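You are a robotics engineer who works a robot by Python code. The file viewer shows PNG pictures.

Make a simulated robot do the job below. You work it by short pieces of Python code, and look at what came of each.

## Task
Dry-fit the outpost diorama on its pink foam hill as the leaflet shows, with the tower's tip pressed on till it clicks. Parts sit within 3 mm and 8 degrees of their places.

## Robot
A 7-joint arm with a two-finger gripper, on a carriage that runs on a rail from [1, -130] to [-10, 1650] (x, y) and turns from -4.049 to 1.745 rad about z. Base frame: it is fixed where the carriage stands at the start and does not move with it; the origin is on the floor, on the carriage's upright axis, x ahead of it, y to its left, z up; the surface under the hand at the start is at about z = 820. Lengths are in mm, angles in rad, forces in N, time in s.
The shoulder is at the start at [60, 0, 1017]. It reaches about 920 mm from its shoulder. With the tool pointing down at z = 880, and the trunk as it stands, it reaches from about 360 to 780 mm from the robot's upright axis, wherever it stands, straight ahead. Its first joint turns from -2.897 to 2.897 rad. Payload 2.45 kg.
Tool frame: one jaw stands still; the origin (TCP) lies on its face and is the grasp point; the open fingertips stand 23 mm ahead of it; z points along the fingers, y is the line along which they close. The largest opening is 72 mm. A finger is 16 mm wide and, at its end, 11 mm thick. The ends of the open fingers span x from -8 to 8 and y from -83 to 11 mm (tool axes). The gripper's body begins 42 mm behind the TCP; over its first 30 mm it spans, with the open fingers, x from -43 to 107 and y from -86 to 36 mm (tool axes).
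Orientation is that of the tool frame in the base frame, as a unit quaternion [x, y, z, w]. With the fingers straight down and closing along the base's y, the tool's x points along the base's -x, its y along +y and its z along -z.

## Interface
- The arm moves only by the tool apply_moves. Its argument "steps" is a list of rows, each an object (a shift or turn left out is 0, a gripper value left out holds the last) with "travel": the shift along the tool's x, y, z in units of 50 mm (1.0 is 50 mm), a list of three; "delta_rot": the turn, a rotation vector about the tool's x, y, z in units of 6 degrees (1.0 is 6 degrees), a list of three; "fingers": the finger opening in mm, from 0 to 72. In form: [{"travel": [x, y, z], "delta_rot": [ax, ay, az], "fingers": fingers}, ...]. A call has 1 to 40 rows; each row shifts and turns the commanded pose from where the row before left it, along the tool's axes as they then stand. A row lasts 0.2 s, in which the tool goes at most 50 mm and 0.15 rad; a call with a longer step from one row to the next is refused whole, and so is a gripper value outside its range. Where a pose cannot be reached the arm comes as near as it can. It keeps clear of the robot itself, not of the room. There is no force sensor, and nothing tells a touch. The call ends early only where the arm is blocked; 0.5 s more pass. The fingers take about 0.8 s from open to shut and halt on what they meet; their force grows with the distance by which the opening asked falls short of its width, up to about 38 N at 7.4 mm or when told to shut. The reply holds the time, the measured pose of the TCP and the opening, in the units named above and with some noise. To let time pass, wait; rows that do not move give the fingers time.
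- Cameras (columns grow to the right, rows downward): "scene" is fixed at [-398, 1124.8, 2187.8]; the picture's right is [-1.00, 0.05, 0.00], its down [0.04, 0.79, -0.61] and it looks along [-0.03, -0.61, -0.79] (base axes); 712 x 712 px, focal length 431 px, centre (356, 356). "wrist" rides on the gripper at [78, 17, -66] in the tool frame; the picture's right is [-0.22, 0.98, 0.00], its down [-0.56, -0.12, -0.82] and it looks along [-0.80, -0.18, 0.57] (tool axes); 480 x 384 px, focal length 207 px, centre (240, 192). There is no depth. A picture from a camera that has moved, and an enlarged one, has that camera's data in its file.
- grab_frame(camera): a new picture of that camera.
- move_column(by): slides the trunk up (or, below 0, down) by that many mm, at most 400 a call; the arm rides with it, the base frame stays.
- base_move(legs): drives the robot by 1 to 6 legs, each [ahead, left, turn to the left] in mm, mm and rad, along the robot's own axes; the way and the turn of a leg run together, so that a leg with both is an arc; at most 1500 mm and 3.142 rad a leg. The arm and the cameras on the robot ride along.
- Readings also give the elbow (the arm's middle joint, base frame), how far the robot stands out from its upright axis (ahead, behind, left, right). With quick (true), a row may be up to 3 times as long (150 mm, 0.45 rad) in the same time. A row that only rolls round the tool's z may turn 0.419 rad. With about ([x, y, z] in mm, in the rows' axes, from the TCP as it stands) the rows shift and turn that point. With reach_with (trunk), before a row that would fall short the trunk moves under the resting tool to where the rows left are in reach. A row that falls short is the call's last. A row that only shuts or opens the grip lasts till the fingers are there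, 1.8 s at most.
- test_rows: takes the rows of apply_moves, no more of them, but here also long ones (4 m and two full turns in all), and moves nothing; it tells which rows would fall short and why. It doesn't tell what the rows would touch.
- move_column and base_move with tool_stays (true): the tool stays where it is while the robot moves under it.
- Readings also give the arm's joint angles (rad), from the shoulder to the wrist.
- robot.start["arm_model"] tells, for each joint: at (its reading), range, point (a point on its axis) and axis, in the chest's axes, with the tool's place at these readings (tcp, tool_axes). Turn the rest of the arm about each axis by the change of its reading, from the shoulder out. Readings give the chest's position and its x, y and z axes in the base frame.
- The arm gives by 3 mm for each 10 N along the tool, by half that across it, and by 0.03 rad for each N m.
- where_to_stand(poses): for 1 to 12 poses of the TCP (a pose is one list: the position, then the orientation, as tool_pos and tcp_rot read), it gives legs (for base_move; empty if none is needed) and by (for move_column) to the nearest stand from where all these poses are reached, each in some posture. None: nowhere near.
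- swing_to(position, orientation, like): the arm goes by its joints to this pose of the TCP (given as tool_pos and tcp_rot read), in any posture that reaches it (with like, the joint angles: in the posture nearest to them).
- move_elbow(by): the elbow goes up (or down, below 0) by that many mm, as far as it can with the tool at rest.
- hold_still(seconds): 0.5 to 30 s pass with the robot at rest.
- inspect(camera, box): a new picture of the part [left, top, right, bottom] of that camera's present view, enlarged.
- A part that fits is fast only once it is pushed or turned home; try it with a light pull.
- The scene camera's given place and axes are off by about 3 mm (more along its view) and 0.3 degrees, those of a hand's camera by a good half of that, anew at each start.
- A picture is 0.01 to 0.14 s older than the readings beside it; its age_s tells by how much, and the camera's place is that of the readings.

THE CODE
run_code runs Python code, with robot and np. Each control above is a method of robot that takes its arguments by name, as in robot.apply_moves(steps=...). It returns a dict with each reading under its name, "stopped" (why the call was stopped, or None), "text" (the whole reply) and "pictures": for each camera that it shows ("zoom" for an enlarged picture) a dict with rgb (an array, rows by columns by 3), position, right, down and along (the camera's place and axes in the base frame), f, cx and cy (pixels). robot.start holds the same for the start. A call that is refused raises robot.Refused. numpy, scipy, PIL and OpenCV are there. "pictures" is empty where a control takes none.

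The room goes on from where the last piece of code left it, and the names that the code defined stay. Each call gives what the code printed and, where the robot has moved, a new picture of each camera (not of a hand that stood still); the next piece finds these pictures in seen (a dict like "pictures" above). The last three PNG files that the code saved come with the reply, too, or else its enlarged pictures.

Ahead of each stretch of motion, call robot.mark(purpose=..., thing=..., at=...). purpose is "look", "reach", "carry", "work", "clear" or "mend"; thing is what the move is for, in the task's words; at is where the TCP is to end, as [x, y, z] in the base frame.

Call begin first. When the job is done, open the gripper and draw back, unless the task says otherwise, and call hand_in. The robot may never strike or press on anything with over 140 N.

Request:
begin()

```text
The code runs in /workdir/runs/start0.
time: 0.0
tool_pos: [170.9, -469.3, 1152.2]
tcp_rot: [0.0, 1.0, 0.0, 0.0]
grip_width: 72.2
joint angles: [1.312, 0.314, -0.033, 1.548, -0.433, 1.522, -1.791]
elbow: [99.6, -159.2, 1392.9]
trunk travel left (down, up): [-500.0, 90.0]
robot x, y, heading: [1.9, -2.0, -0.005]
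stands out: [229.0, 228.0, 1861.0, 556.0]
chest position: [0.7, 0.5, 1017.3]
chest axes: [[1.0, 0.0, 0.0], [0.0, 1.0, 0.0], [0.0, 0.0, 1.0]]
at 0 s; pictures: scene, wrist
```

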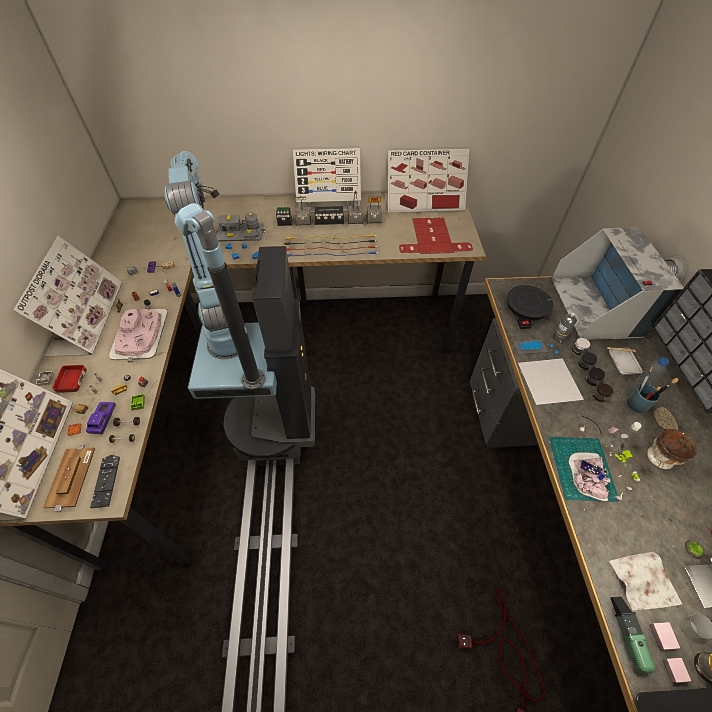

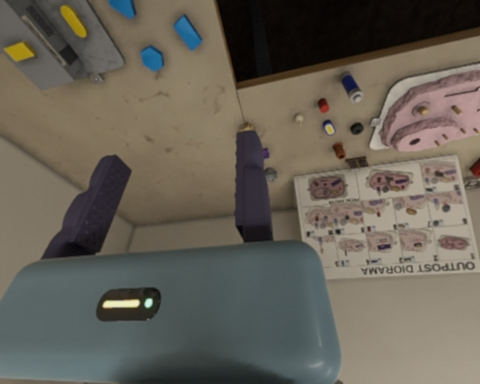

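```python
print(robot.start.keys())
print(robot.start['text'])
print(robot.start['arm_model'])
for k,v in robot.start['pictures'].items():
    print(k,{a:b for a,b in v.items() if a!='rgb'})
r=robot.inspect(camera='scene',box=[10,230,130,360])
r=robot.inspect(camera='scene',box=[95,250,205,370])
r=robot.inspect(camera='wrist',box=[290,140,480,290])
print(r['text'])
```

```text
dict_keys(['stopped', 'text', 'time', 'tool_pos', 'tcp_rot', 'grip_width', 'joint angles', 'elbow', 'trunk travel left (down, up)', 'robot x, y, heading', 'stands out', 'chest position', 'chest axes', 'pictures', 'arm_model'])
time: 0.0
tool_pos: [170.9, -469.3, 1152.2]
tcp_rot: [0.0, 1.0, 0.0, 0.0]
grip_width: 72.2
joint angles: [1.312, 0.314, -0.033, 1.548, -0.433, 1.522, -1.791]
elbow: [99.6, -159.2, 1392.9]
trunk travel left (down, up): [-500.0, 90.0]
robot x, y, heading: [1.9, -2.0, -0.005]
stands out: [229.0, 228.0, 1861.0, 556.0]
chest position: [0.7, 0.5, 1017.3]
chest axes: [[1.0, 0.0, 0.0], [0.0, 1.0, 0.0], [0.0, 0.0, 1.0]]
{'at': [1.31196, 0.31398, -0.03281, 1.54846, -0.43337, 1.52105, -1.79018], 'range': [[-2.86234, 2.86234], [-1.46608, 2.05949], [-2.56563, 2.56563], [0.03491, 2.56563], [-2.86234, 2.86234], [-2.86234, 2.86234], [-3.00197, 3.00197]], 'point': [[60.0, 0.0, -168.4], [60.0, 0.0, 0.0], [69.6, -36.3, 115.8], [100.2, -156.6, 374.2], [125.2, -264.1, 381.1], [172.2, -469.9, 317.8], [172.2, -469.9, 247.8]], 'axis': [[0.0, 0.0, -1.0], [0.9667, 0.256, 0.0], [0.079, -0.2985, 0.9511], [0.9741, 0.2257, -0.0101], [0.2134, -0.9338, -0.2873], [0.8452, -0.1887, -0.5], [0.0002, -0.0001, -1.0]], 'slides': [False, False, False, False, False, False, False], 'tcp': [172.2, -469.9, 136.2], 'tool_axes': [[-1.0, 0.0002, -0.0002], [0.0002, 1.0, -0.0001], [0.0002, -0.0001, -1.0]]}
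scene {'position': array([-398. , 1124.8, 2187.8]), 'right': array([-0.9988,  0.0483,  0.    ]), 'down': array([ 0.0383,  0.7914, -0.6101]), 'along': array([-0.0295, -0.6094, -0.7923]), 'f': 431.2, 'cx': 356.0, 'cy': 356.0, 'age_s': 0.086}
wrist {'position': array([  93.7, -453. , 1219.5]), 'right': array([2.179e-01, 9.760e-01, 1.000e-04]), 'down': array([ 0.5588, -0.1249,  0.8199]), 'along': array([ 0.8001, -0.1786, -0.5726]), 'f': 207.3, 'cx': 240.0, 'cy': 192.0, 'age_s': 0.034}
2.53 times; it has an f, cx and cy of its own
at 0 s; pictures: 002_zoom.png, 003_zoom.png, 004_zoom.png
```

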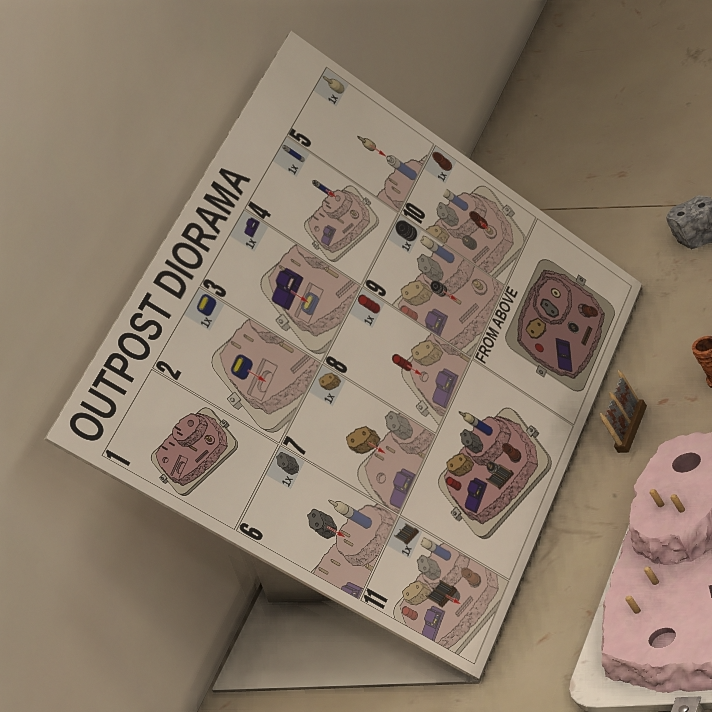

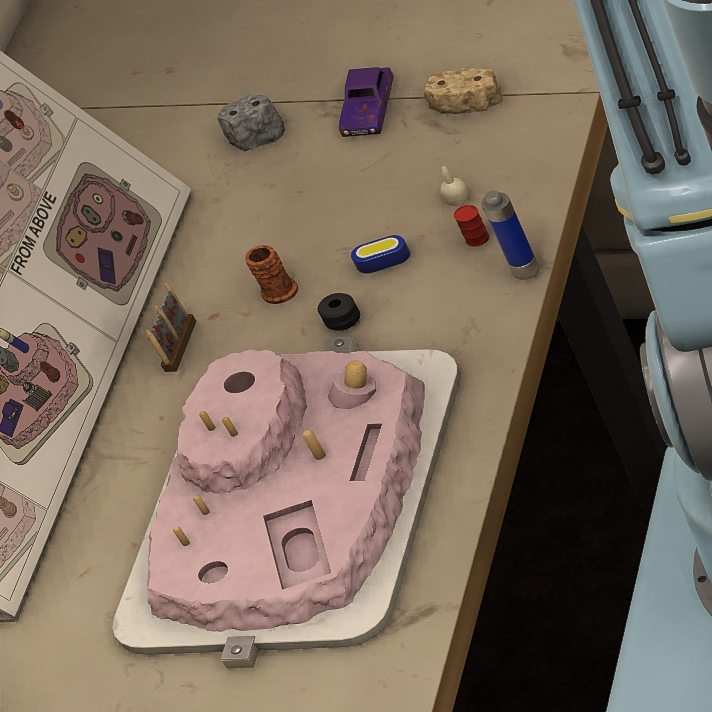

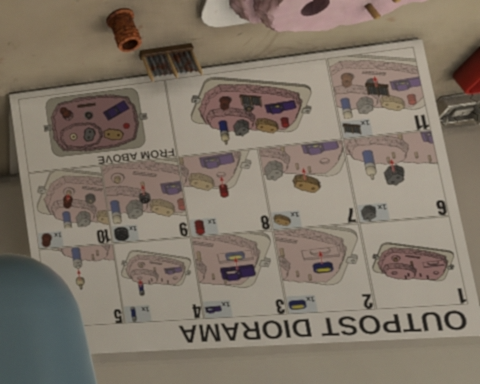

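```python
import cv2, os
from PIL import Image
r=robot.inspect(camera='scene',box=[12,232,124,356])
z=r['pictures']['zoom']
print(r['text'],{a:b for a,b in z.items() if a!='rgb'},z['rgb'].shape)
r=robot.inspect(camera='scene',box=[10,230,130,360])
z=r['pictures']['zoom']
print(r['text'],{a:b for a,b in z.items() if a!='rgb'},z['rgb'].shape)
src=np.float32([[47,438],[292,31],[643,285],[481,680]])
W,H=1800,1270
dst=np.float32([[0,0],[W,0],[W,H],[0,H]])
M=cv2.getPerspectiveTransform(src,dst)
out=cv2.warpPerspective(z['rgb'],M,(W,H),flags=cv2.INTER_CUBIC)
Image.fromarray(out).save('leaf.png')
print(os.listdir('.'))
```

```text
5.74 times; it has an f, cx and cy of its own {'position': array([-398. , 1124.8, 2187.8]), 'right': array([-0.9988,  0.0483,  0.    ]), 'down': array([ 0.0383,  0.7914, -0.6101]), 'along': array([-0.0295, -0.6094, -0.7923]), 'f': 2475.8, 'cx': 2009.7, 'cy': 712.0, 'age_s': 0.086} (712, 712, 3)
5.48 times; it has an f, cx and cy of its own {'position': array([-398. , 1124.8, 2187.8]), 'right': array([-0.9988,  0.0483,  0.    ]), 'down': array([ 0.0383,  0.7914, -0.6101]), 'along': array([-0.0295, -0.6094, -0.7923]), 'f': 2361.5, 'cx': 1922.4, 'cy': 690.1, 'age_s': 0.086} (712, 712, 3)
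['now.json', '.link', 'leaf.png', '.new', '.mark', '.shown', 'printed.txt', 'pics']
at 0 s; pictures: leaf.png
```

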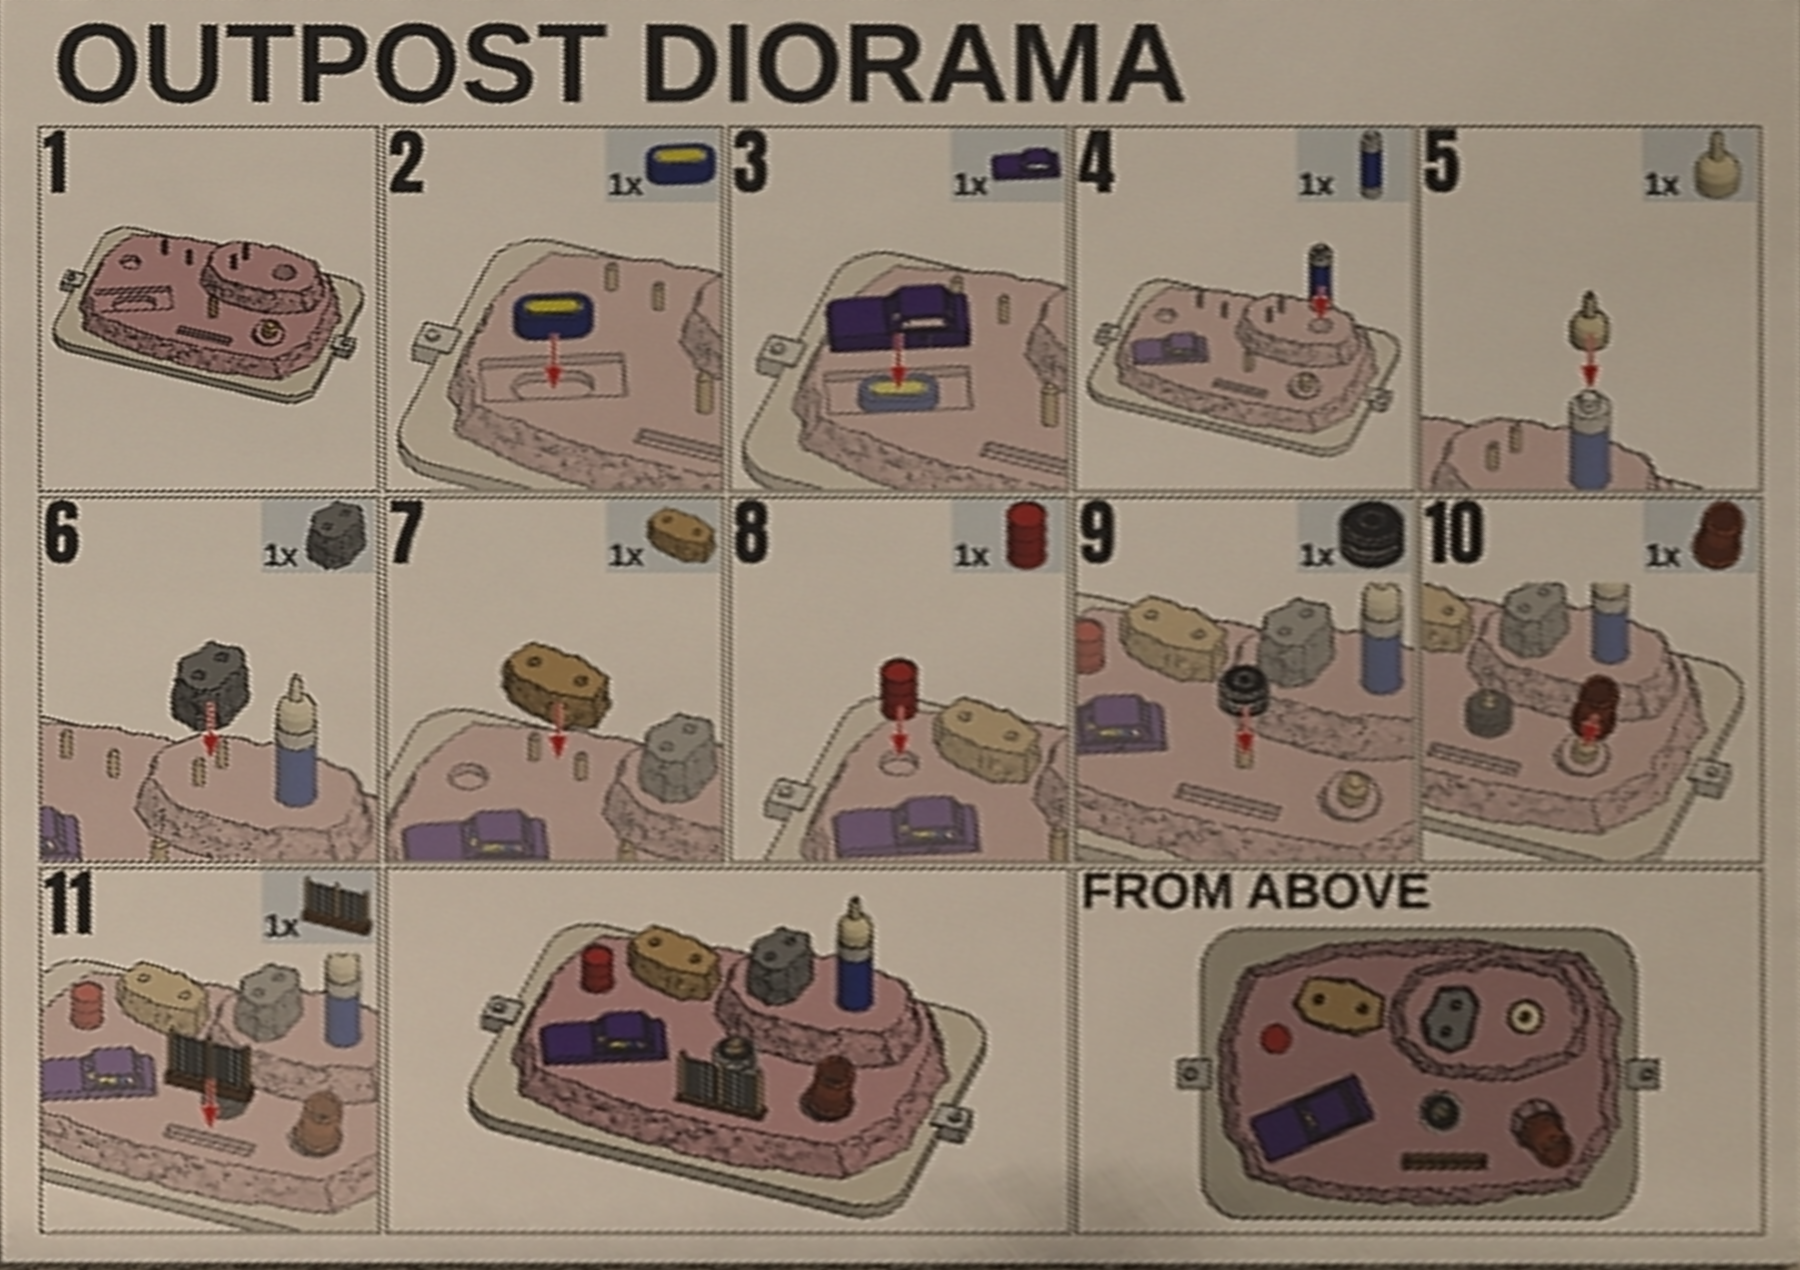

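```python
from scipy.spatial.transform import Rotation as Rot
np.set_printoptions(precision=2,suppress=True,linewidth=160)
def ray(p,u,v):
    d=p['along']+p['right']*(u-p['cx'])/p['f']+p['down']*(v-p['cy'])/p['f']
    return d/np.linalg.norm(d)
def onz(p,u,v,z):
    d=ray(p,u,v); return p['position']+d*(z-p['position'][2])/d[2]
def proj(p,X):
    X=np.asarray(X,float)-p['position']
    w=X@p['along']
    return np.stack([p['cx']+p['f']*(X@p['right'])/w,p['cy']+p['f']*(X@p['down'])/w],-1)
def tri(obs):
    A=np.zeros((3,3));b=np.zeros(3)
    for p,u,v in obs:
        d=ray(p,u,v);Q=np.eye(3)-np.outer(d,d);A+=Q;b+=Q@p['position']
    X=np.linalg.solve(A,b)
    return X,[np.linalg.norm(np.cross(X-p['position'],ray(p,u,v))) for p,u,v in obs]
def zoom(cam,box):
    return robot.inspect(camera=cam,box=[int(b) for b in box])['pictures']['zoom']
def save(p,name,scale=1):
    im=p['rgb'] if isinstance(p,dict) else p
    if scale!=1: im=cv2.resize(im,None,fx=scale,fy=scale,interpolation=cv2.INTER_CUBIC)
    Image.fromarray(im).save(name)
S1=zoom('scene',[120,252,186,318])
S2=zoom('scene',[104,300,174,370])
W1=zoom('wrist',[230,60,390,188])
W2=zoom('wrist',[350,50,480,160])
print(S1['f'],S2['f'],W1['f'],W2['f'])
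save(S1,'s1.png',1.5);save(S2,'s2.png',1.5);save(W1,'w1.png',2)
```

```text
4651.5 4385.7 621.9 723.6
at 0 s; pictures: s1.png, s2.png, w1.png
```

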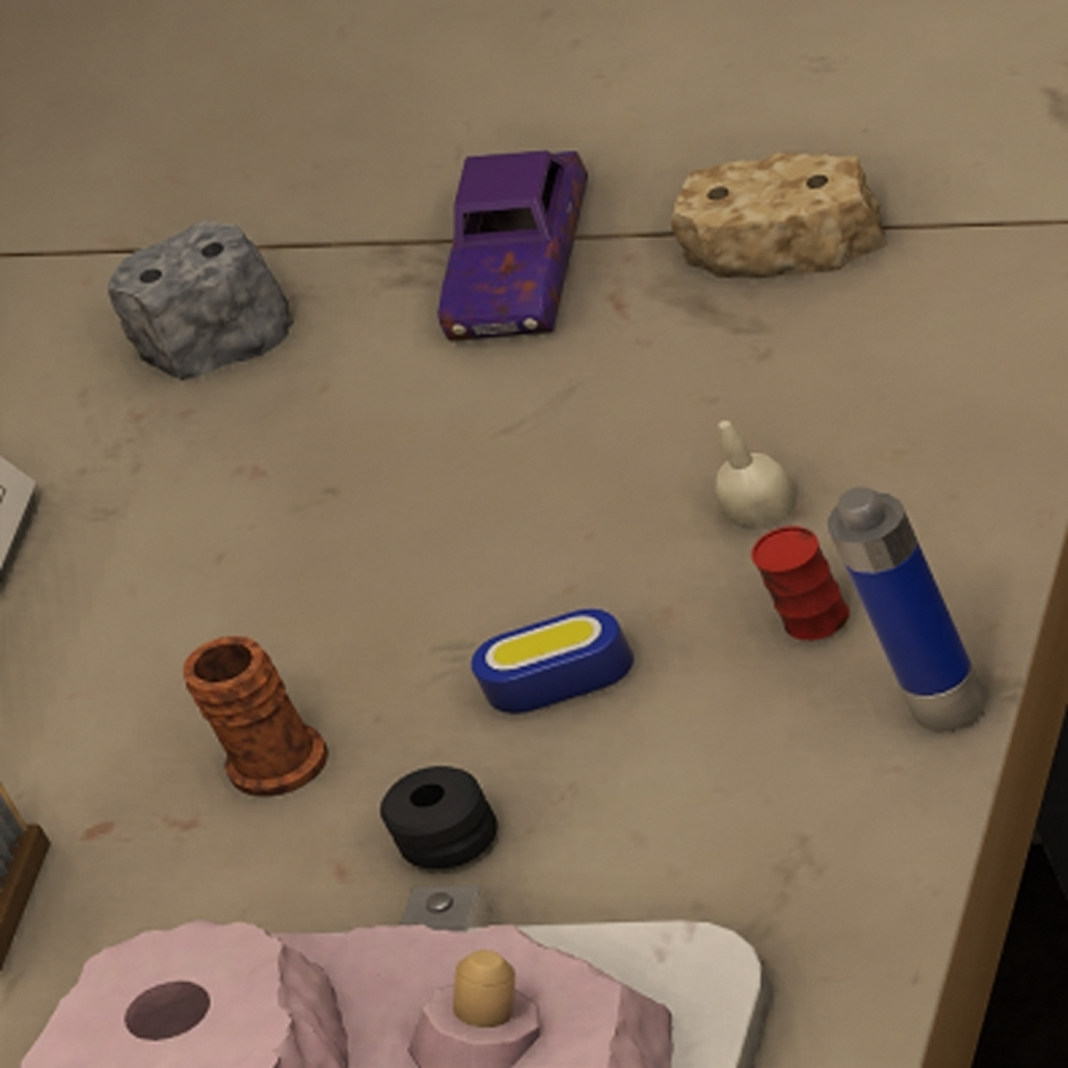

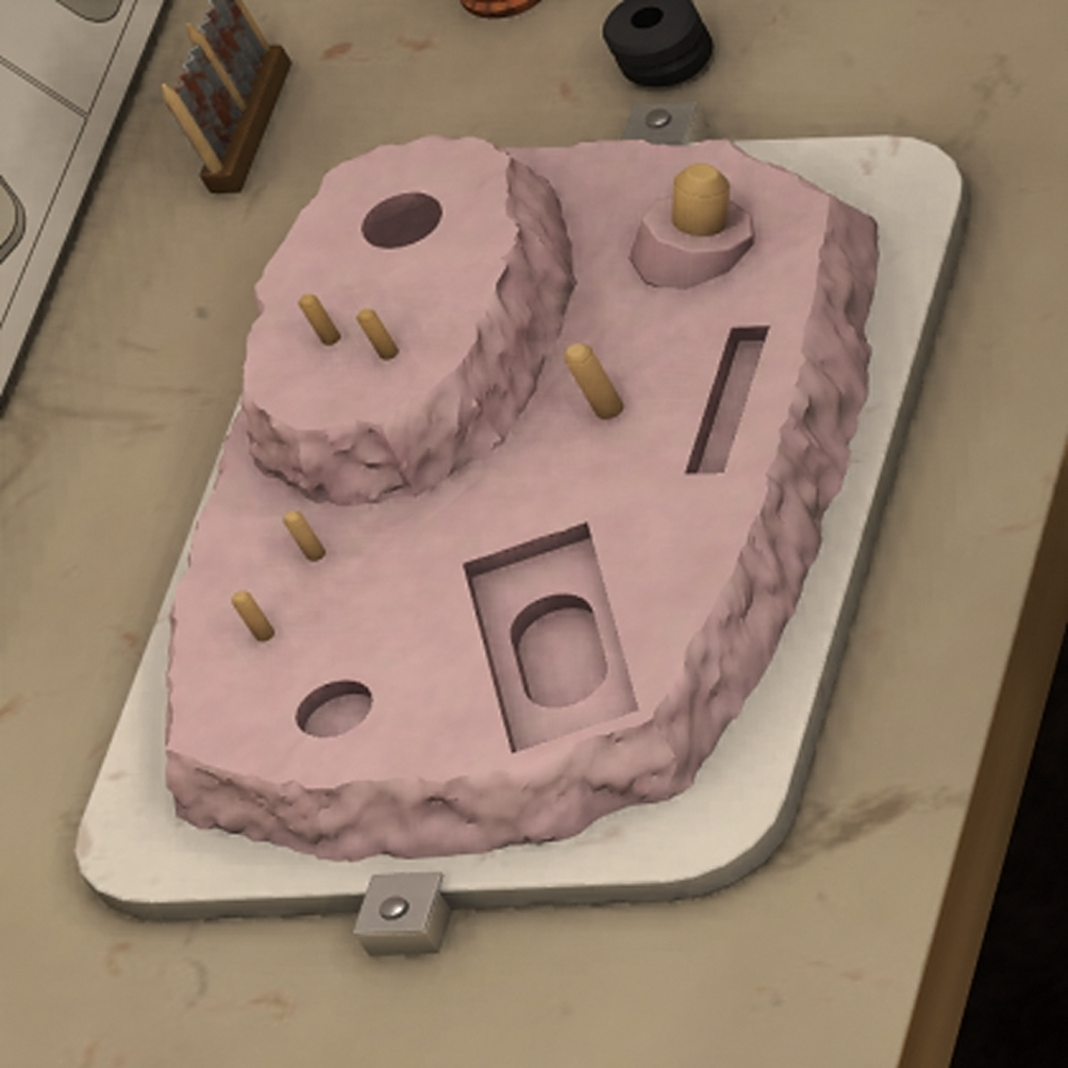

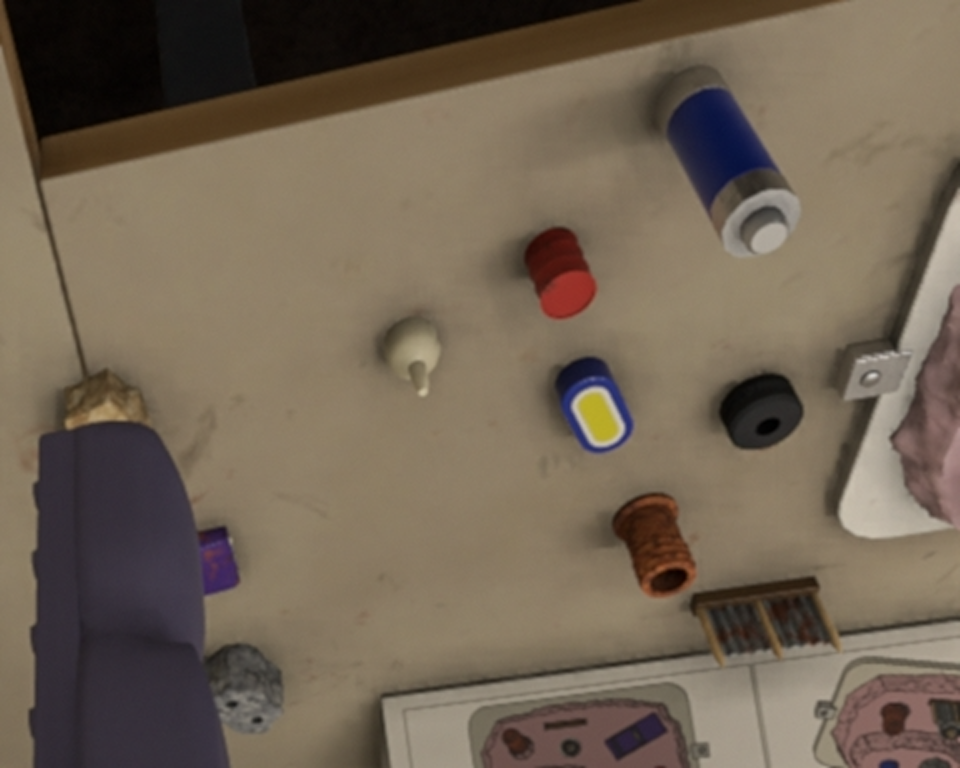

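```python
pts={'tower':((861,501),(768,235)),'barrel':((786,550),(567,294)),'tip':((724,425),(422,393)),'light':((544,643),(598,417)),'tyre':((428,795),(769,426)),'pipe':((224,661),(668,578)),'grey1':((150,276),(256,721)),'grey2':((212,249),(233,705)),'screw':((440,902),(870,378))}
for k,(a,b) in pts.items():
    X,e=tri([(S1,a[0]/1.5,a[1]/1.5),(W1,b[0]/2,b[1]/2)])
    print(k,X,np.array(e))
save(W2,'w2.png',2)
print(W2['rgb'].shape)
```

```text
tower [ 325.93 -304.61  897.86] [1.28 1.28]
barrel [ 370.65 -341.59  847.18] [1.63 1.63]
tip [ 396.8  -388.95  851.5 ] [1.37 1.37]
light [ 436.63 -320.86  834.65] [1.63 1.63]
tyre [ 451.54 -258.73  838.65] [1.65 1.65]
pipe [ 505.94 -291.22  859.16] [2.03 2.03]
grey1 [ 577.45 -464.02  847.8 ] [1.36 1.36]
grey2 [ 561.87 -473.58  848.74] [1.57 1.57]
screw [ 442.2  -224.31  832.39] [1.76 1.76]
(384, 480, 3)
at 0 s; pictures: w2.png
```

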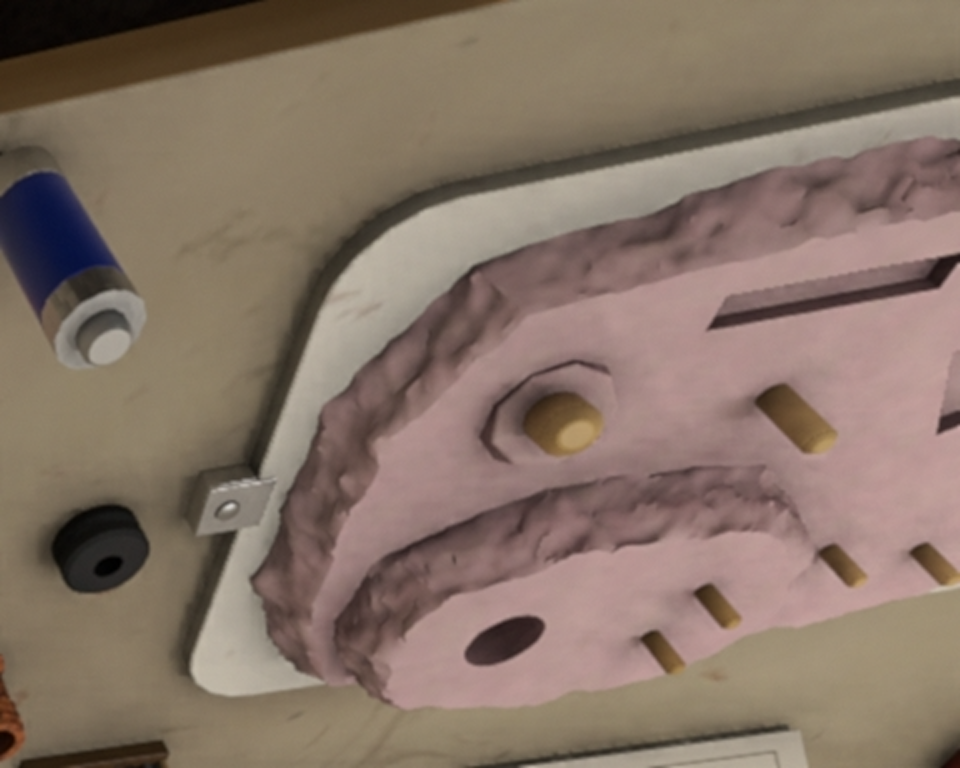

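```python
pts={'towerhole':((402,220),(504,640)),'pegA_top':((307,301),(677,667)),'pegB_top':((366,315),(732,620)),'tyrepeg_top':((578,351),(824,441)),'pipepeg_top':((703,173),(576,434)),'tanpeg1_top':((292,517),(859,579)),'slot_c1':((732,327),(709,329)),'slot_c2':((687,473),(940,291)),'screw':((658,118),(228,510))}
for k,(a,b) in pts.items():
    X,e=tri([(S2,a[0]/1.5,a[1]/1.5),(W2,b[0]/2,b[1]/2)])
    print(k,X,np.array(e))
for k,a in {'rect1':(464,564),'rect2':(589,522),'rect3':(638,710),'rect4':(513,752),'barrelhole':(334,709),'slot1':(732,327),'slot2':(770,326),'slot3':(724,472),'slot4':(687,473),'tyrebase':(608,409),'tan1':(315,552),'tan2':(264,633)}.items():
    print(k,onz(S2,a[0]/1.5,a[1]/1.5,850))
for k,a in {'f1':(207,192),'f2':(240,192),'f3':(291,65)}.items():
    print(k,onz(S2,a[0]/1.5,a[1]/1.5,820))
for k,a in {'car1':(445,338),'car2':(552,330),'car3':(587,183),'tower':(948,703),'tan':(780,240)}.items():
    print(k,onz(S1,a[0]/1.5,a[1]/1.5,820))
print(robot.start['arm_model'])
```

```text
towerhole [ 477.86 -148.93  872.33] [1.78 1.78]
pegA_top [ 485.06 -105.66  887.31] [1.89 1.89]
pegB_top [467.86 -99.81 887.24] [2.02 2.02]
tyrepeg_top [416.87 -97.1  873.51] [1.92 1.92]
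pipepeg_top [ 400.35 -163.01  872.4 ] [1.61 1.61]
tanpeg1_top [482.13 -48.38 865.57] [2.05 2.05]
slot_c1 [ 391.44 -125.51  850.55] [1.84 1.84]
slot_c2 [391.39 -72.79 850.93] [1.18 1.18]
screw [ 442.25 -224.07  832.66] [1.83 1.83]
rect1 [444.68 -44.83 850.  ]
rect2 [415.22 -58.08 850.  ]
rect3 [386.12   7.86 850.  ]
rect4 [415.07  20.49 850.  ]
barrelhole [465.48   3.69 850.  ]
slot1 [ 393.89 -127.18  850.  ]
slot2 [ 383.59 -127.05  850.  ]
slot3 [383.46 -74.21 850.  ]
slot4 [393.3  -74.33 850.  ]
tyrebase [420.26 -98.55 850.  ]
tan1 [485.38 -50.98 850.  ]
tan2 [491.03 -23.29 850.  ]
f1 [ 573.22 -214.79  820.  ]
f2 [ 563.84 -214.34  820.  ]
f3 [ 563.46 -264.62  820.  ]
car1 [ 506.33 -467.2   820.  ]
car2 [ 476.1  -469.19  820.  ]
car3 [ 481.06 -534.17  820.  ]
tower [ 329.99 -308.41  820.  ]
tan [ 418.39 -505.74  820.  ]
{'at': [1.31196, 0.31398, -0.03281, 1.54846, -0.43337, 1.52105, -1.79018], 'range': [[-2.86234, 2.86234], [-1.46608, 2.05949], [-2.56563, 2.56563], [0.03491, 2.56563], [-2.86234, 2.86234], [-2.86234, 2.86234], [-3.00197, 3.00197]], 'point': [[60.0, 0.0, -168.4], [60.0, 0.0, 0.0], [69.6, -36.3, 115.8], [100.2, -156.6, 374.2], [125.2, -264.1, 381.1], [172.2, -469.9, 317.8], [172.2, -469.9, 247.8]], 'axis': [[0.0, 0.0, -1.0], [0.9667, 0.256, 0.0], [0.079, -0.2985, 0.9511], [0.9741, 0.2257, -0.0101], [0.2134, -0.9338, -0.2873], [0.8452, -0.1887, -0.5], [0.0002, -0.0001, -1.0]], 'slides': [False, False, False, False, False, False, False], 'tcp': [172.2, -469.9, 136.2], 'tool_axes': [[-1.0, 0.0002, -0.0002], [0.0002, 1.0, -0.0001], [0.0002, -0.0001, -1.0]]}
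at 0 s; pictures: none, as the robot has not moved
```

```python
G=zoom('scene',[155,140,235,220])
save(G,'g.png',1.4)
Wf=zoom('wrist',[60,100,290,284])
save(Wf,'wf.png',2)
L=zoom('scene',[60,262,125,327])
save(L,'l.png',1.5)
for k,a in {'bl':(481,680),'br':(643,285)}.items():
    print(k,onz(z,a[0],a[1],822))
W0=robot.start['pictures']['wrist']
print(tri([(z,643,285),(W0,294,177)]),tri([(z,481,680),(W0,457,155)]),tri([(z,292,31),(W0,305,282)]))
```

```text
bl [605.09  13.98 822.  ]
br [ 605.14 -407.22  822.  ]
(array([ 600.62, -400.54,  827.59]), [np.float64(0.36096107970370855), np.float64(0.36096107970365104)]) (array([600.41,  18.92, 827.7 ]), [np.float64(0.4133933462676755), np.float64(0.41339334626744617)]) (array([ 753.99, -407.91, 1087.82]), [np.float64(3.284465219119096), np.float64(3.2844652191193453)])
at 0 s; pictures: g.png, wf.png, l.png
```

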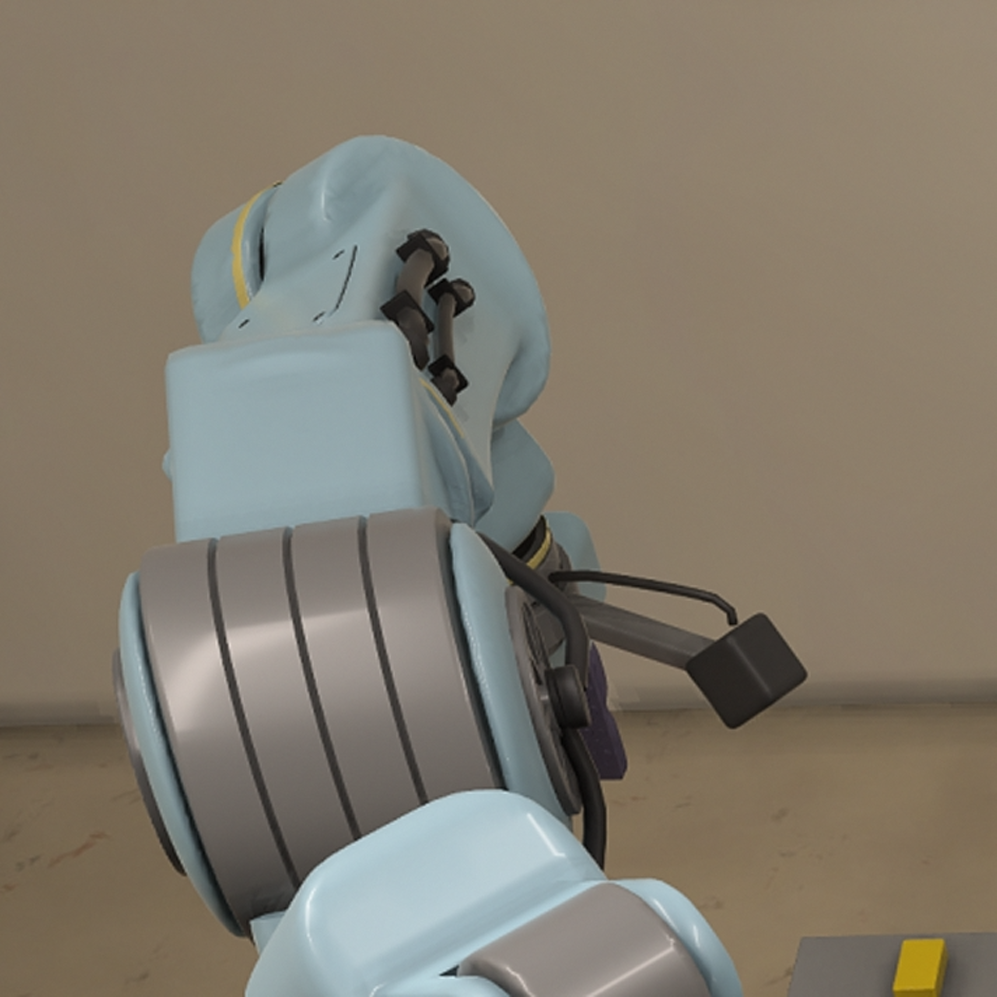

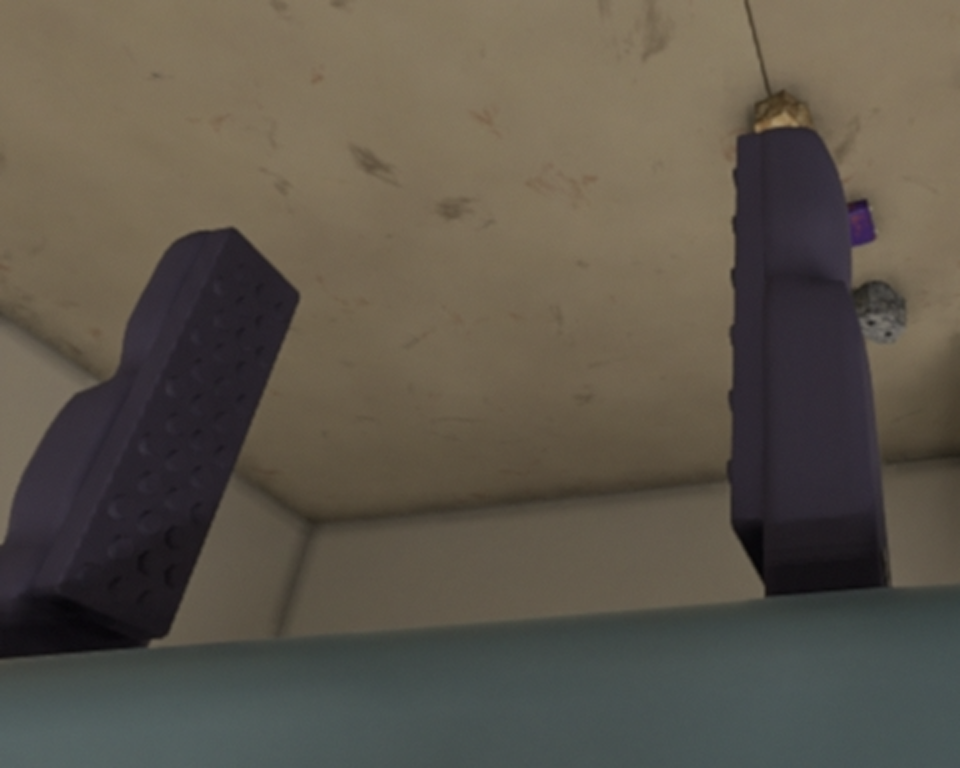

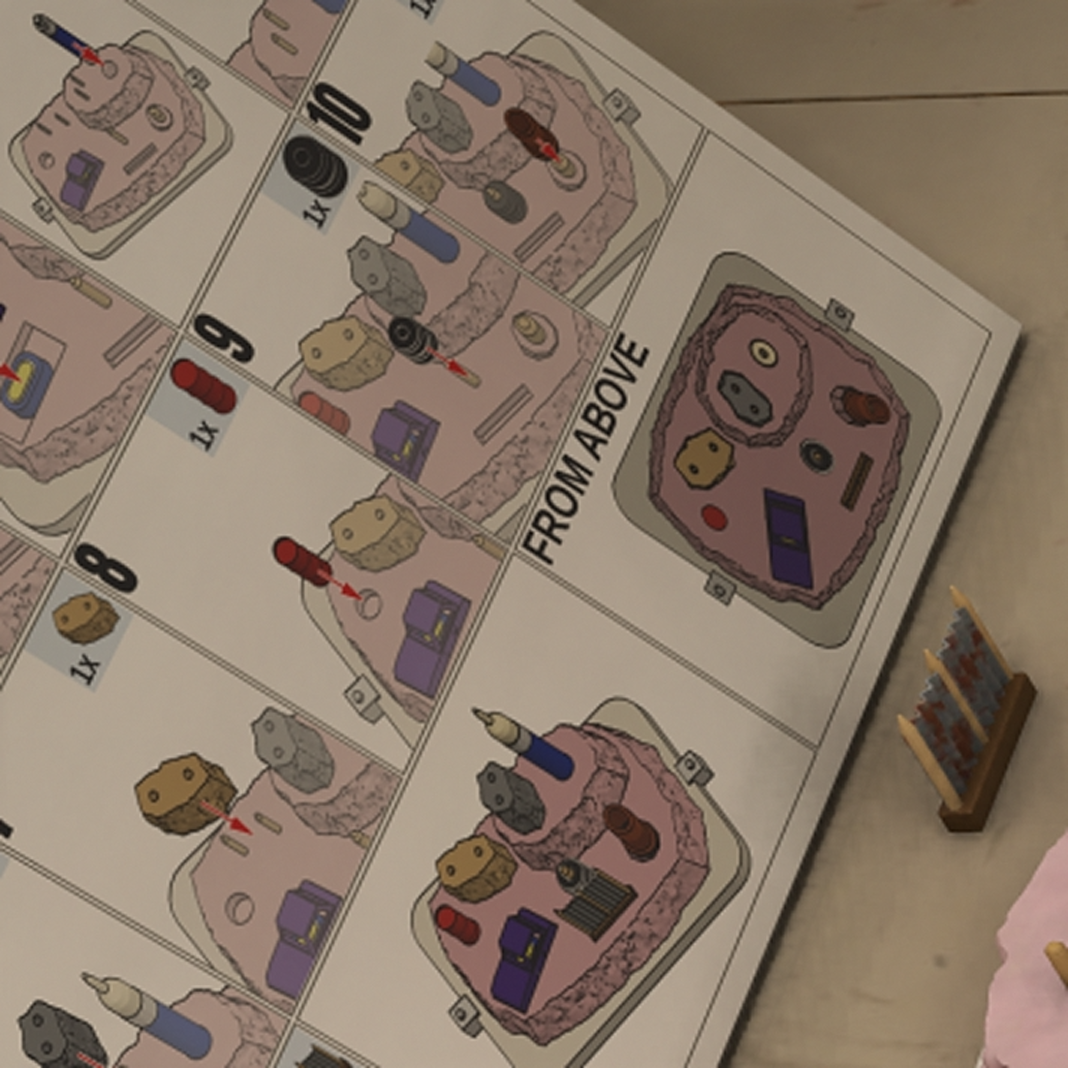

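```python
def rect_leaf(box_px,scale=3):
    # box in leaf.png coordinates
    x0,y0,x1,y1=box_px
    Mi=np.linalg.inv(M)
    c=cv2.perspectiveTransform(np.float32([[[x0,y0],[x1,y0],[x1,y1],[x0,y1]]]),Mi)[0]
    full=(c+0.5-[z['cx'],z['cy']])/z['f']*431.2+356
    lo=full.min(0)-1;hi=full.max(0)+1;s=max(hi-lo);m=(lo+hi)/2
    ims=[]
    for i in range(4):
        Z=zoom('scene',[m[0]-s/2,m[1]-s/2,m[0]+s/2+1,m[1]+s/2+1]);ims.append(Z['rgb'].astype(float))
    im=np.mean(ims,0)
    cz=(full-356)/431.2*Z['f']+[Z['cx'],Z['cy']]-0.5
    w,h=int((x1-x0)*scale),int((y1-y0)*scale)
    H2=cv2.getPerspectiveTransform(np.float32(cz),np.float32([[0,0],[w,0],[w,h],[0,h]]))
    o=cv2.warpPerspective(im,H2,(w,h),flags=cv2.INTER_CUBIC)
    return np.clip(o*1.35,0,255).astype(np.uint8)
save(rect_leaf([1160,900,1680,1230],2.6),'a.png')
save(rect_leaf([40,495,730,865],2.2),'b.png')
save(rect_leaf([440,880,1000,1230],2.6),'c.png')
```

```text
at 0 s; pictures: a.png, b.png, c.png
```

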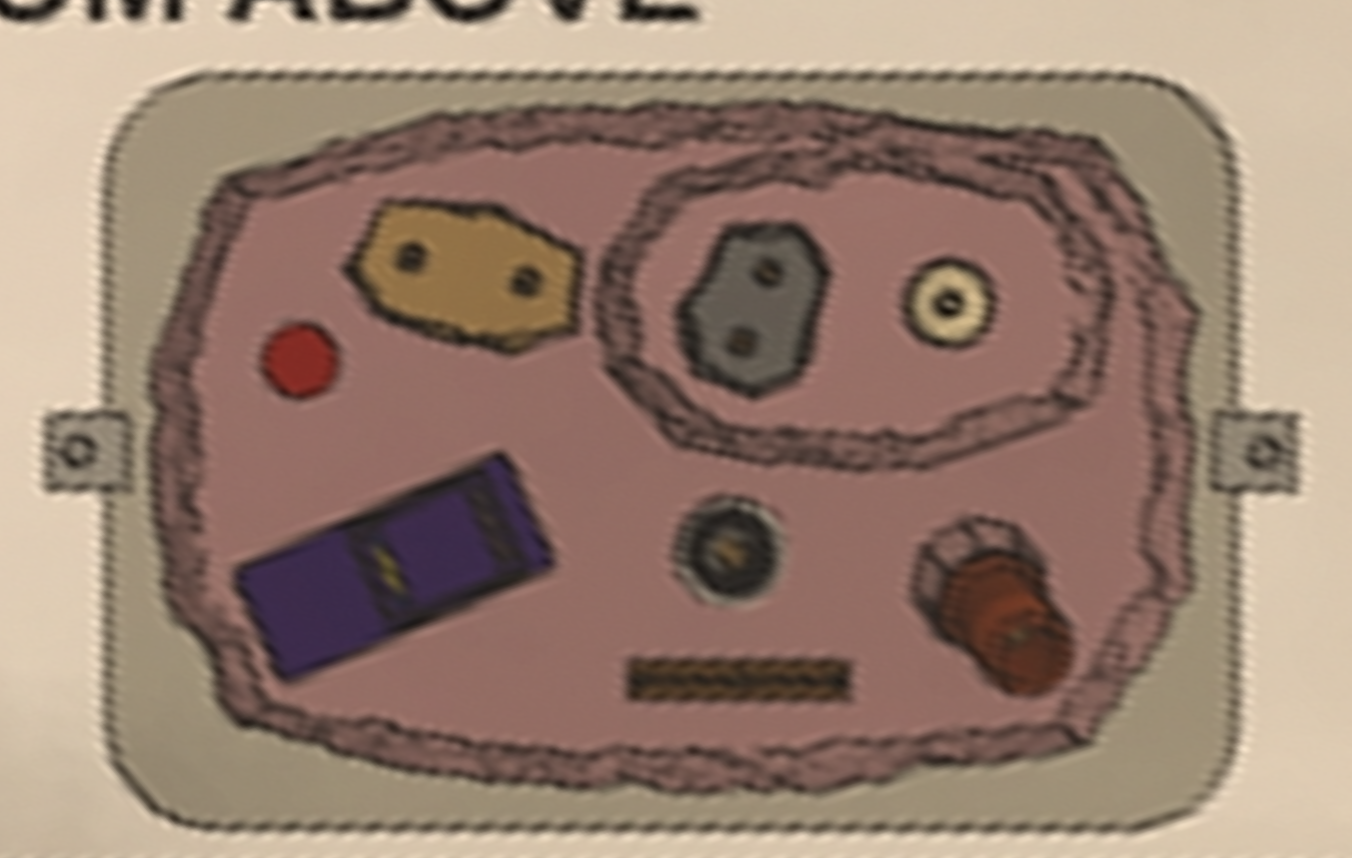

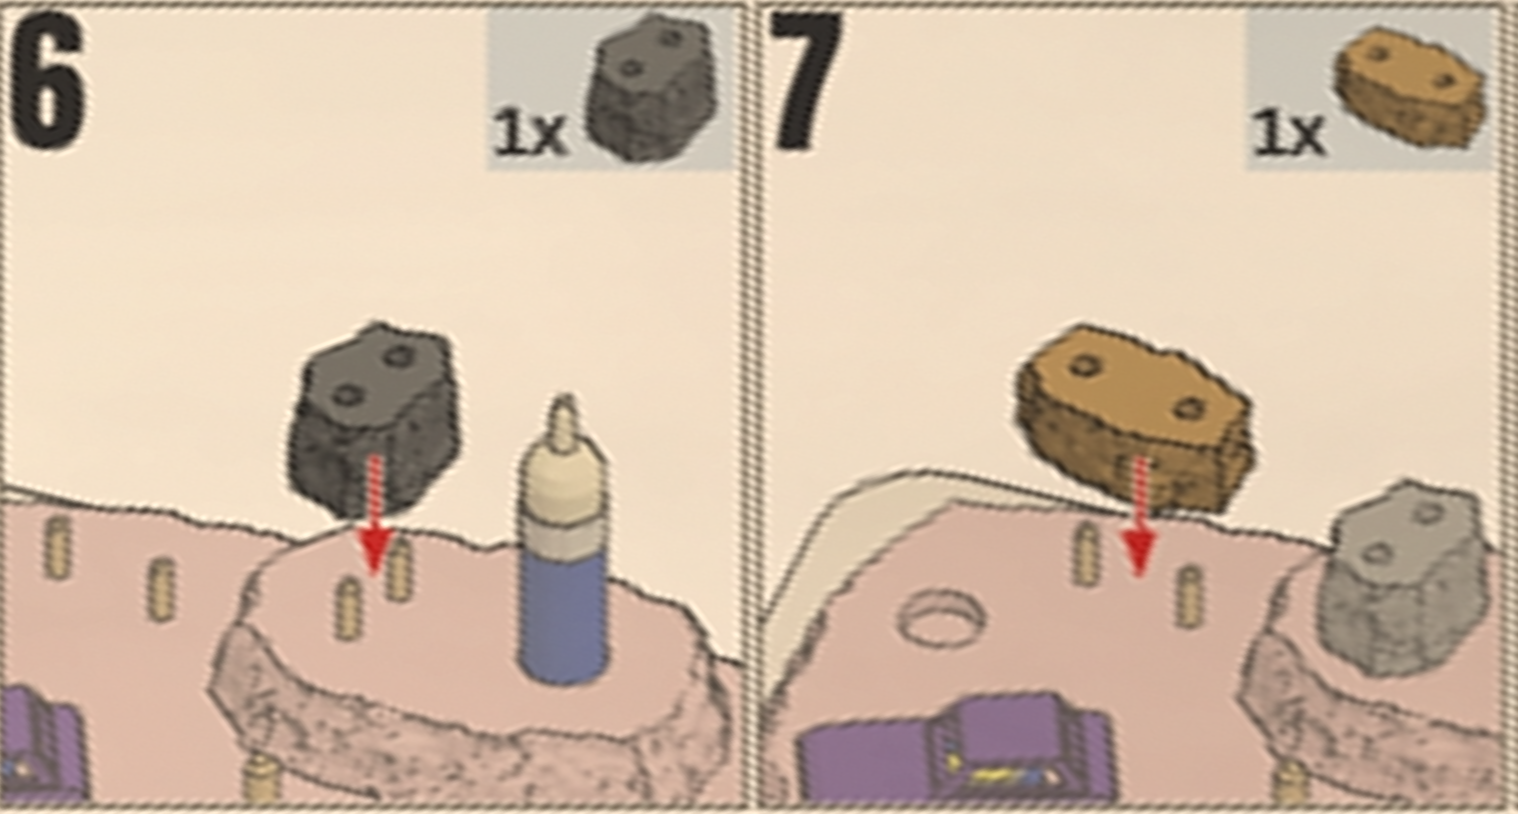

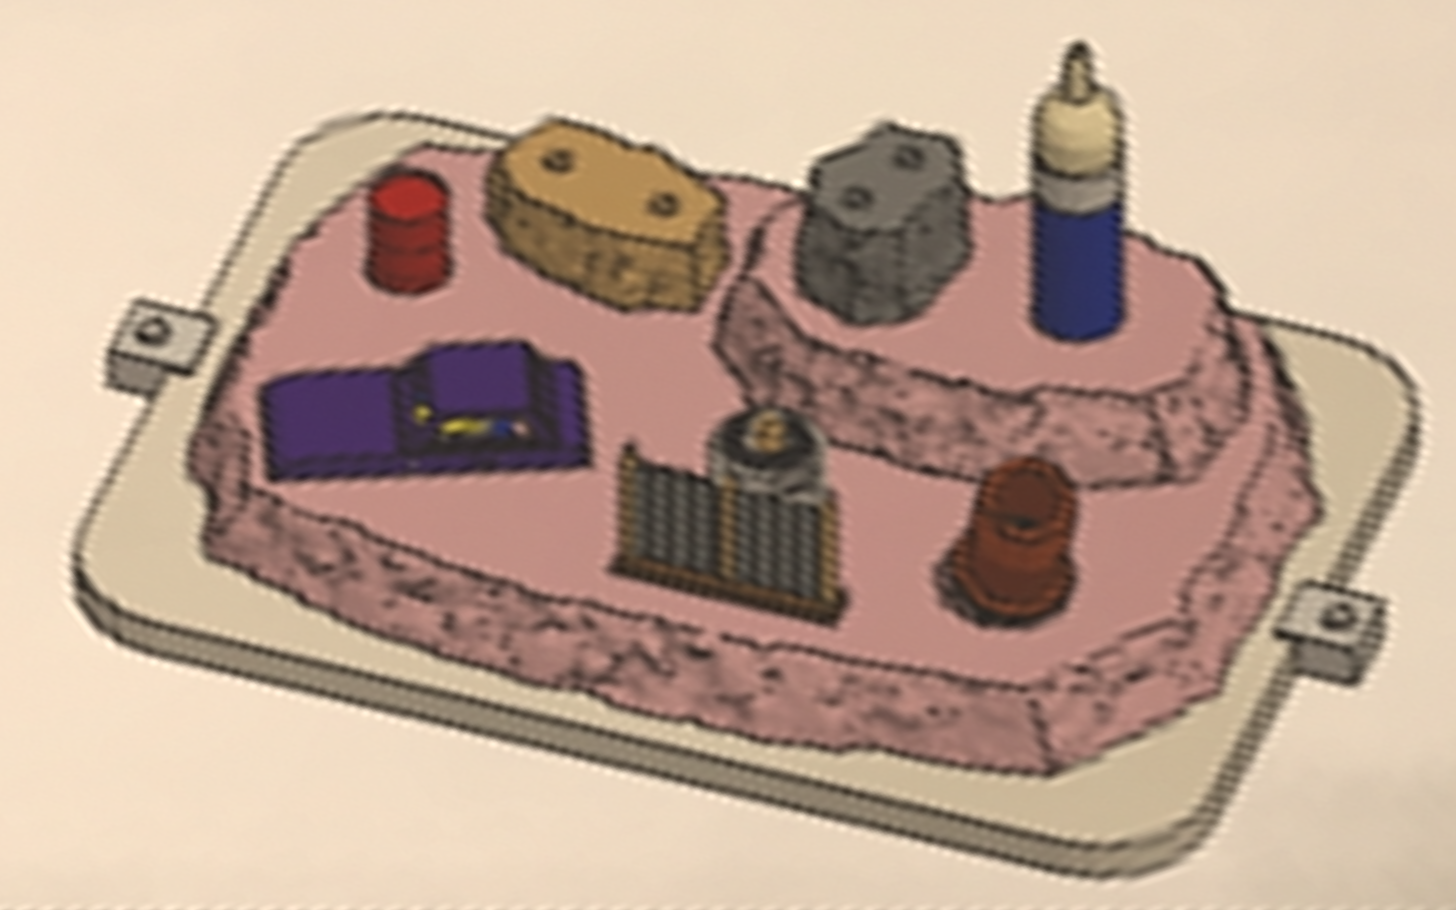

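```python
for i in range(5):
    r=robot.grab_frame(camera='wrist')
    p=r['pictures']['wrist']
    print(r.get('tool_pos'),r.get('tcp_rot'),p['position'],np.round(p['along'],4).tolist(),p['age_s'])
print(r['text'],r.keys())
print(open('now.json').read()[:1500])
def blob_plane(p,mask,zz):
    v,u=np.nonzero(mask)
    d=p['along'][None]+p['right'][None]*((u+.5-p['cx'])/p['f'])[:,None]+p['down'][None]*((v+.5-p['cy'])/p['f'])[:,None]
    t=(zz-p['position'][2])/d[:,2]
    X=p['position']+d*t[:,None]
    w=t**3; w/=w.sum()
    c=w@X;C=((X-c)*w[:,None]).T@(X-c)
    ev,V=np.linalg.eigh(C[:2,:2])
    return c,np.degrees(np.arctan2(V[1,1],V[0,1]))%180,np.sqrt(ev)*4
def yellow(p):
    im=p['rgb'].astype(int)
    m=((im[...,0]+im[...,1])/2-im[...,2]>75)&(im[...,1]>0.85*im[...,0])
    n,l,st,_=cv2.connectedComponentsWithStats(m.astype(np.uint8))
    return l==1+np.argmax(st[1:,4])
print(blob_plane(S1,yellow(S1),834.6),blob_plane(W1,yellow(W1),834.6))
```

```text
None None [  93.7 -453.  1219.5] [0.8001, -0.1786, -0.5726] 0.034
None None [  93.7 -453.  1219.5] [0.8001, -0.1786, -0.5726] 0.034
None None [  93.7 -453.  1219.5] [0.8001, -0.1786, -0.5726] 0.034
None None [  93.7 -453.  1219.5] [0.8001, -0.1786, -0.5726] 0.034
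None None [  93.7 -453.  1219.5] [0.8001, -0.1786, -0.5726] 0.034
taken dict_keys(['stopped', 'text', 'taken', 'pictures'])
{"scene": "pics/001_scene", "wrist": "pics/001_wrist"}
(array([ 438.84, -322.46,  834.6 ]), np.float64(24.51099757642919), array([10.7 , 28.83])) (array([ 435.14, -320.56,  834.6 ]), np.float64(25.009490213574992), array([ 9.82, 27.76]))
at 0 s; pictures: none, as the robot has not moved
```

```python
from scipy.spatial.transform import Slerp
def Rz(deg): return Rot.from_euler('z',deg,degrees=True)
def Rtool(yaw,tilt=0,roll=0):
    # yaw: heading of the tool's +x (camera side); tilt>0 raises the camera side
    a=np.radians(yaw);x=np.array([np.cos(a),np.sin(a),0]);zz=np.array([0,0,-1.]);y=np.cross(zz,x)
    return Rot.from_matrix(np.c_[x,y,zz])*Rot.from_euler('y',tilt,degrees=True)*Rot.from_euler('x',roll,degrees=True)
print(Rtool(180,20).as_matrix())
cmd={'p':np.array([171.7,-469.8,1153.2]),'R':Rot.from_quat([0,1,0,0]),'w':72.}
def rows_from(poses,start=None):
    p,R=(cmd['p'],cmd['R']) if start is None else start
    rows=[]
    for q in poses:
        P,Q=q[0],q[1]
        row={'travel':(R.inv().apply(P-p)/50).tolist(),'delta_rot':(np.degrees((R.inv()*Q).as_rotvec())/6).tolist()}
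        if len(q)>2 and q[2] is not None: row['fingers']=float(q[2])
        rows.append(row);p,R=P,Q
    return rows
def path(pts,R0,R1,w0=None,w1=None,vmax=42,rot_win=(0,1),w_win=(0.1,0.8),blend=35,acc=14,vend=None):
    # polyline with rounded corners, eased speed; turn and opening happen on the way
    pts=[np.array(p,float) for p in pts];dense=[pts[0]]
    for i in range(1,len(pts)-1):
        a,b,c=pts[i-1],pts[i],pts[i+1]
        bl=blend[i-1] if hasattr(blend,'__len__') else blend
        la=min(bl,np.linalg.norm(b-a)*(0.999 if i==1 else .5));lc=min(bl,np.linalg.norm(c-b)*(0.999 if i==len(pts)-2 else .5))
        A=b+(a-b)/np.linalg.norm(a-b)*la;C=b+(c-b)/np.linalg.norm(c-b)*lc
        for t in np.linspace(0,1,20): dense.append((1-t)**2*A+2*t*(1-t)*b+t*t*C)
    dense.append(pts[-1]);dense=np.array(dense)
    s=np.r_[0,np.cumsum(np.linalg.norm(np.diff(dense,axis=0),axis=1))];L=s[-1]
    rv=(R0.inv()*R1).as_rotvec();ang=np.linalg.norm(rv)
    def fr(u,win):
        t=np.clip((u-win[0])/(win[1]-win[0]),0,1);return 0.5*t+0.5*(3*t*t-2*t**3)
    u=np.linspace(0,1,801);ds=L/800+1e-9
    dth=np.abs(np.gradient(fr(u,rot_win)))*ang
    v=np.minimum(vmax,0.135*ds/np.maximum(dth,1e-9))
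    v[0]=min(v[0],acc*.3);v[-1]=min(v[-1],acc*.2 if vend is None else vend)
    for i in range(1,801): v[i]=min(v[i],np.sqrt(v[i-1]**2+2*acc*ds))
    for i in range(799,-1,-1): v[i]=min(v[i],np.sqrt(v[i+1]**2+2*acc*.7*ds))
    T=np.r_[0,np.cumsum(ds/(0.5*(v[1:]+v[:-1])))];n=max(1,int(np.ceil(T[-1])))
    out=[]
    for k in range(1,n+1):
        uu=np.interp(T[-1]*k/n,T,u)
        P=np.array([np.interp(uu*L,s,dense[:,j]) for j in range(3)])
        w=None
        if w1 is not None and uu>=w_win[0]: w=w1
        out.append((P,R0*Rot.from_rotvec(rv*fr(uu,rot_win)),w))
    return out
log=[]
def run(poses):
    r=None
    for i in range(0,len(poses),40):
        ch=poses[i:i+40]
        r=robot.apply_moves(steps=rows_from(ch))
        cmd['p'],cmd['R']=np.array(ch[-1][0]),ch[-1][1]
        for q in ch:
            if len(q)>2 and q[2] is not None: cmd['w']=q[2]
        Rm=Rot.from_quat(r['tcp_rot'])
        print('t',r['time'],'stopped',r['stopped'],'pos',r['tool_pos'],'err',np.array(r['tool_pos'])-cmd['p'],'rot err deg',np.degrees((Rm*cmd['R'].inv()).as_rotvec()),'w',r['grip_width'],'q',r['joint angles'])
        log.append((dict(cmd),{k:v for k,v in r.items() if k!='pictures'}))
        if r['stopped']: print(r['text']);break
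    return r
def test(poses): 
    print(robot.test_rows(steps=rows_from(poses))['text'])
def axes(yaw):
    m=Rtool(yaw).as_matrix();return m[:,0],m[:,1]
seq=[((437,-321,900),205),((415,-20,900),293.7),((490,-500,870),274),((415,-20,900),293.7),((327,-305,900),240),((478,-149,950),240),((570,-469,870),210),((568,-240,870),270),((388,-100,870),270)]
test([(np.array(p,float),Rtool(y)) for p,y in seq])
```

```text
[[-0.94  0.   -0.34]
 [ 0.    1.    0.  ]
 [ 0.34  0.   -0.94]]
every row is in reach
at 0 s; pictures: scene, wrist
```

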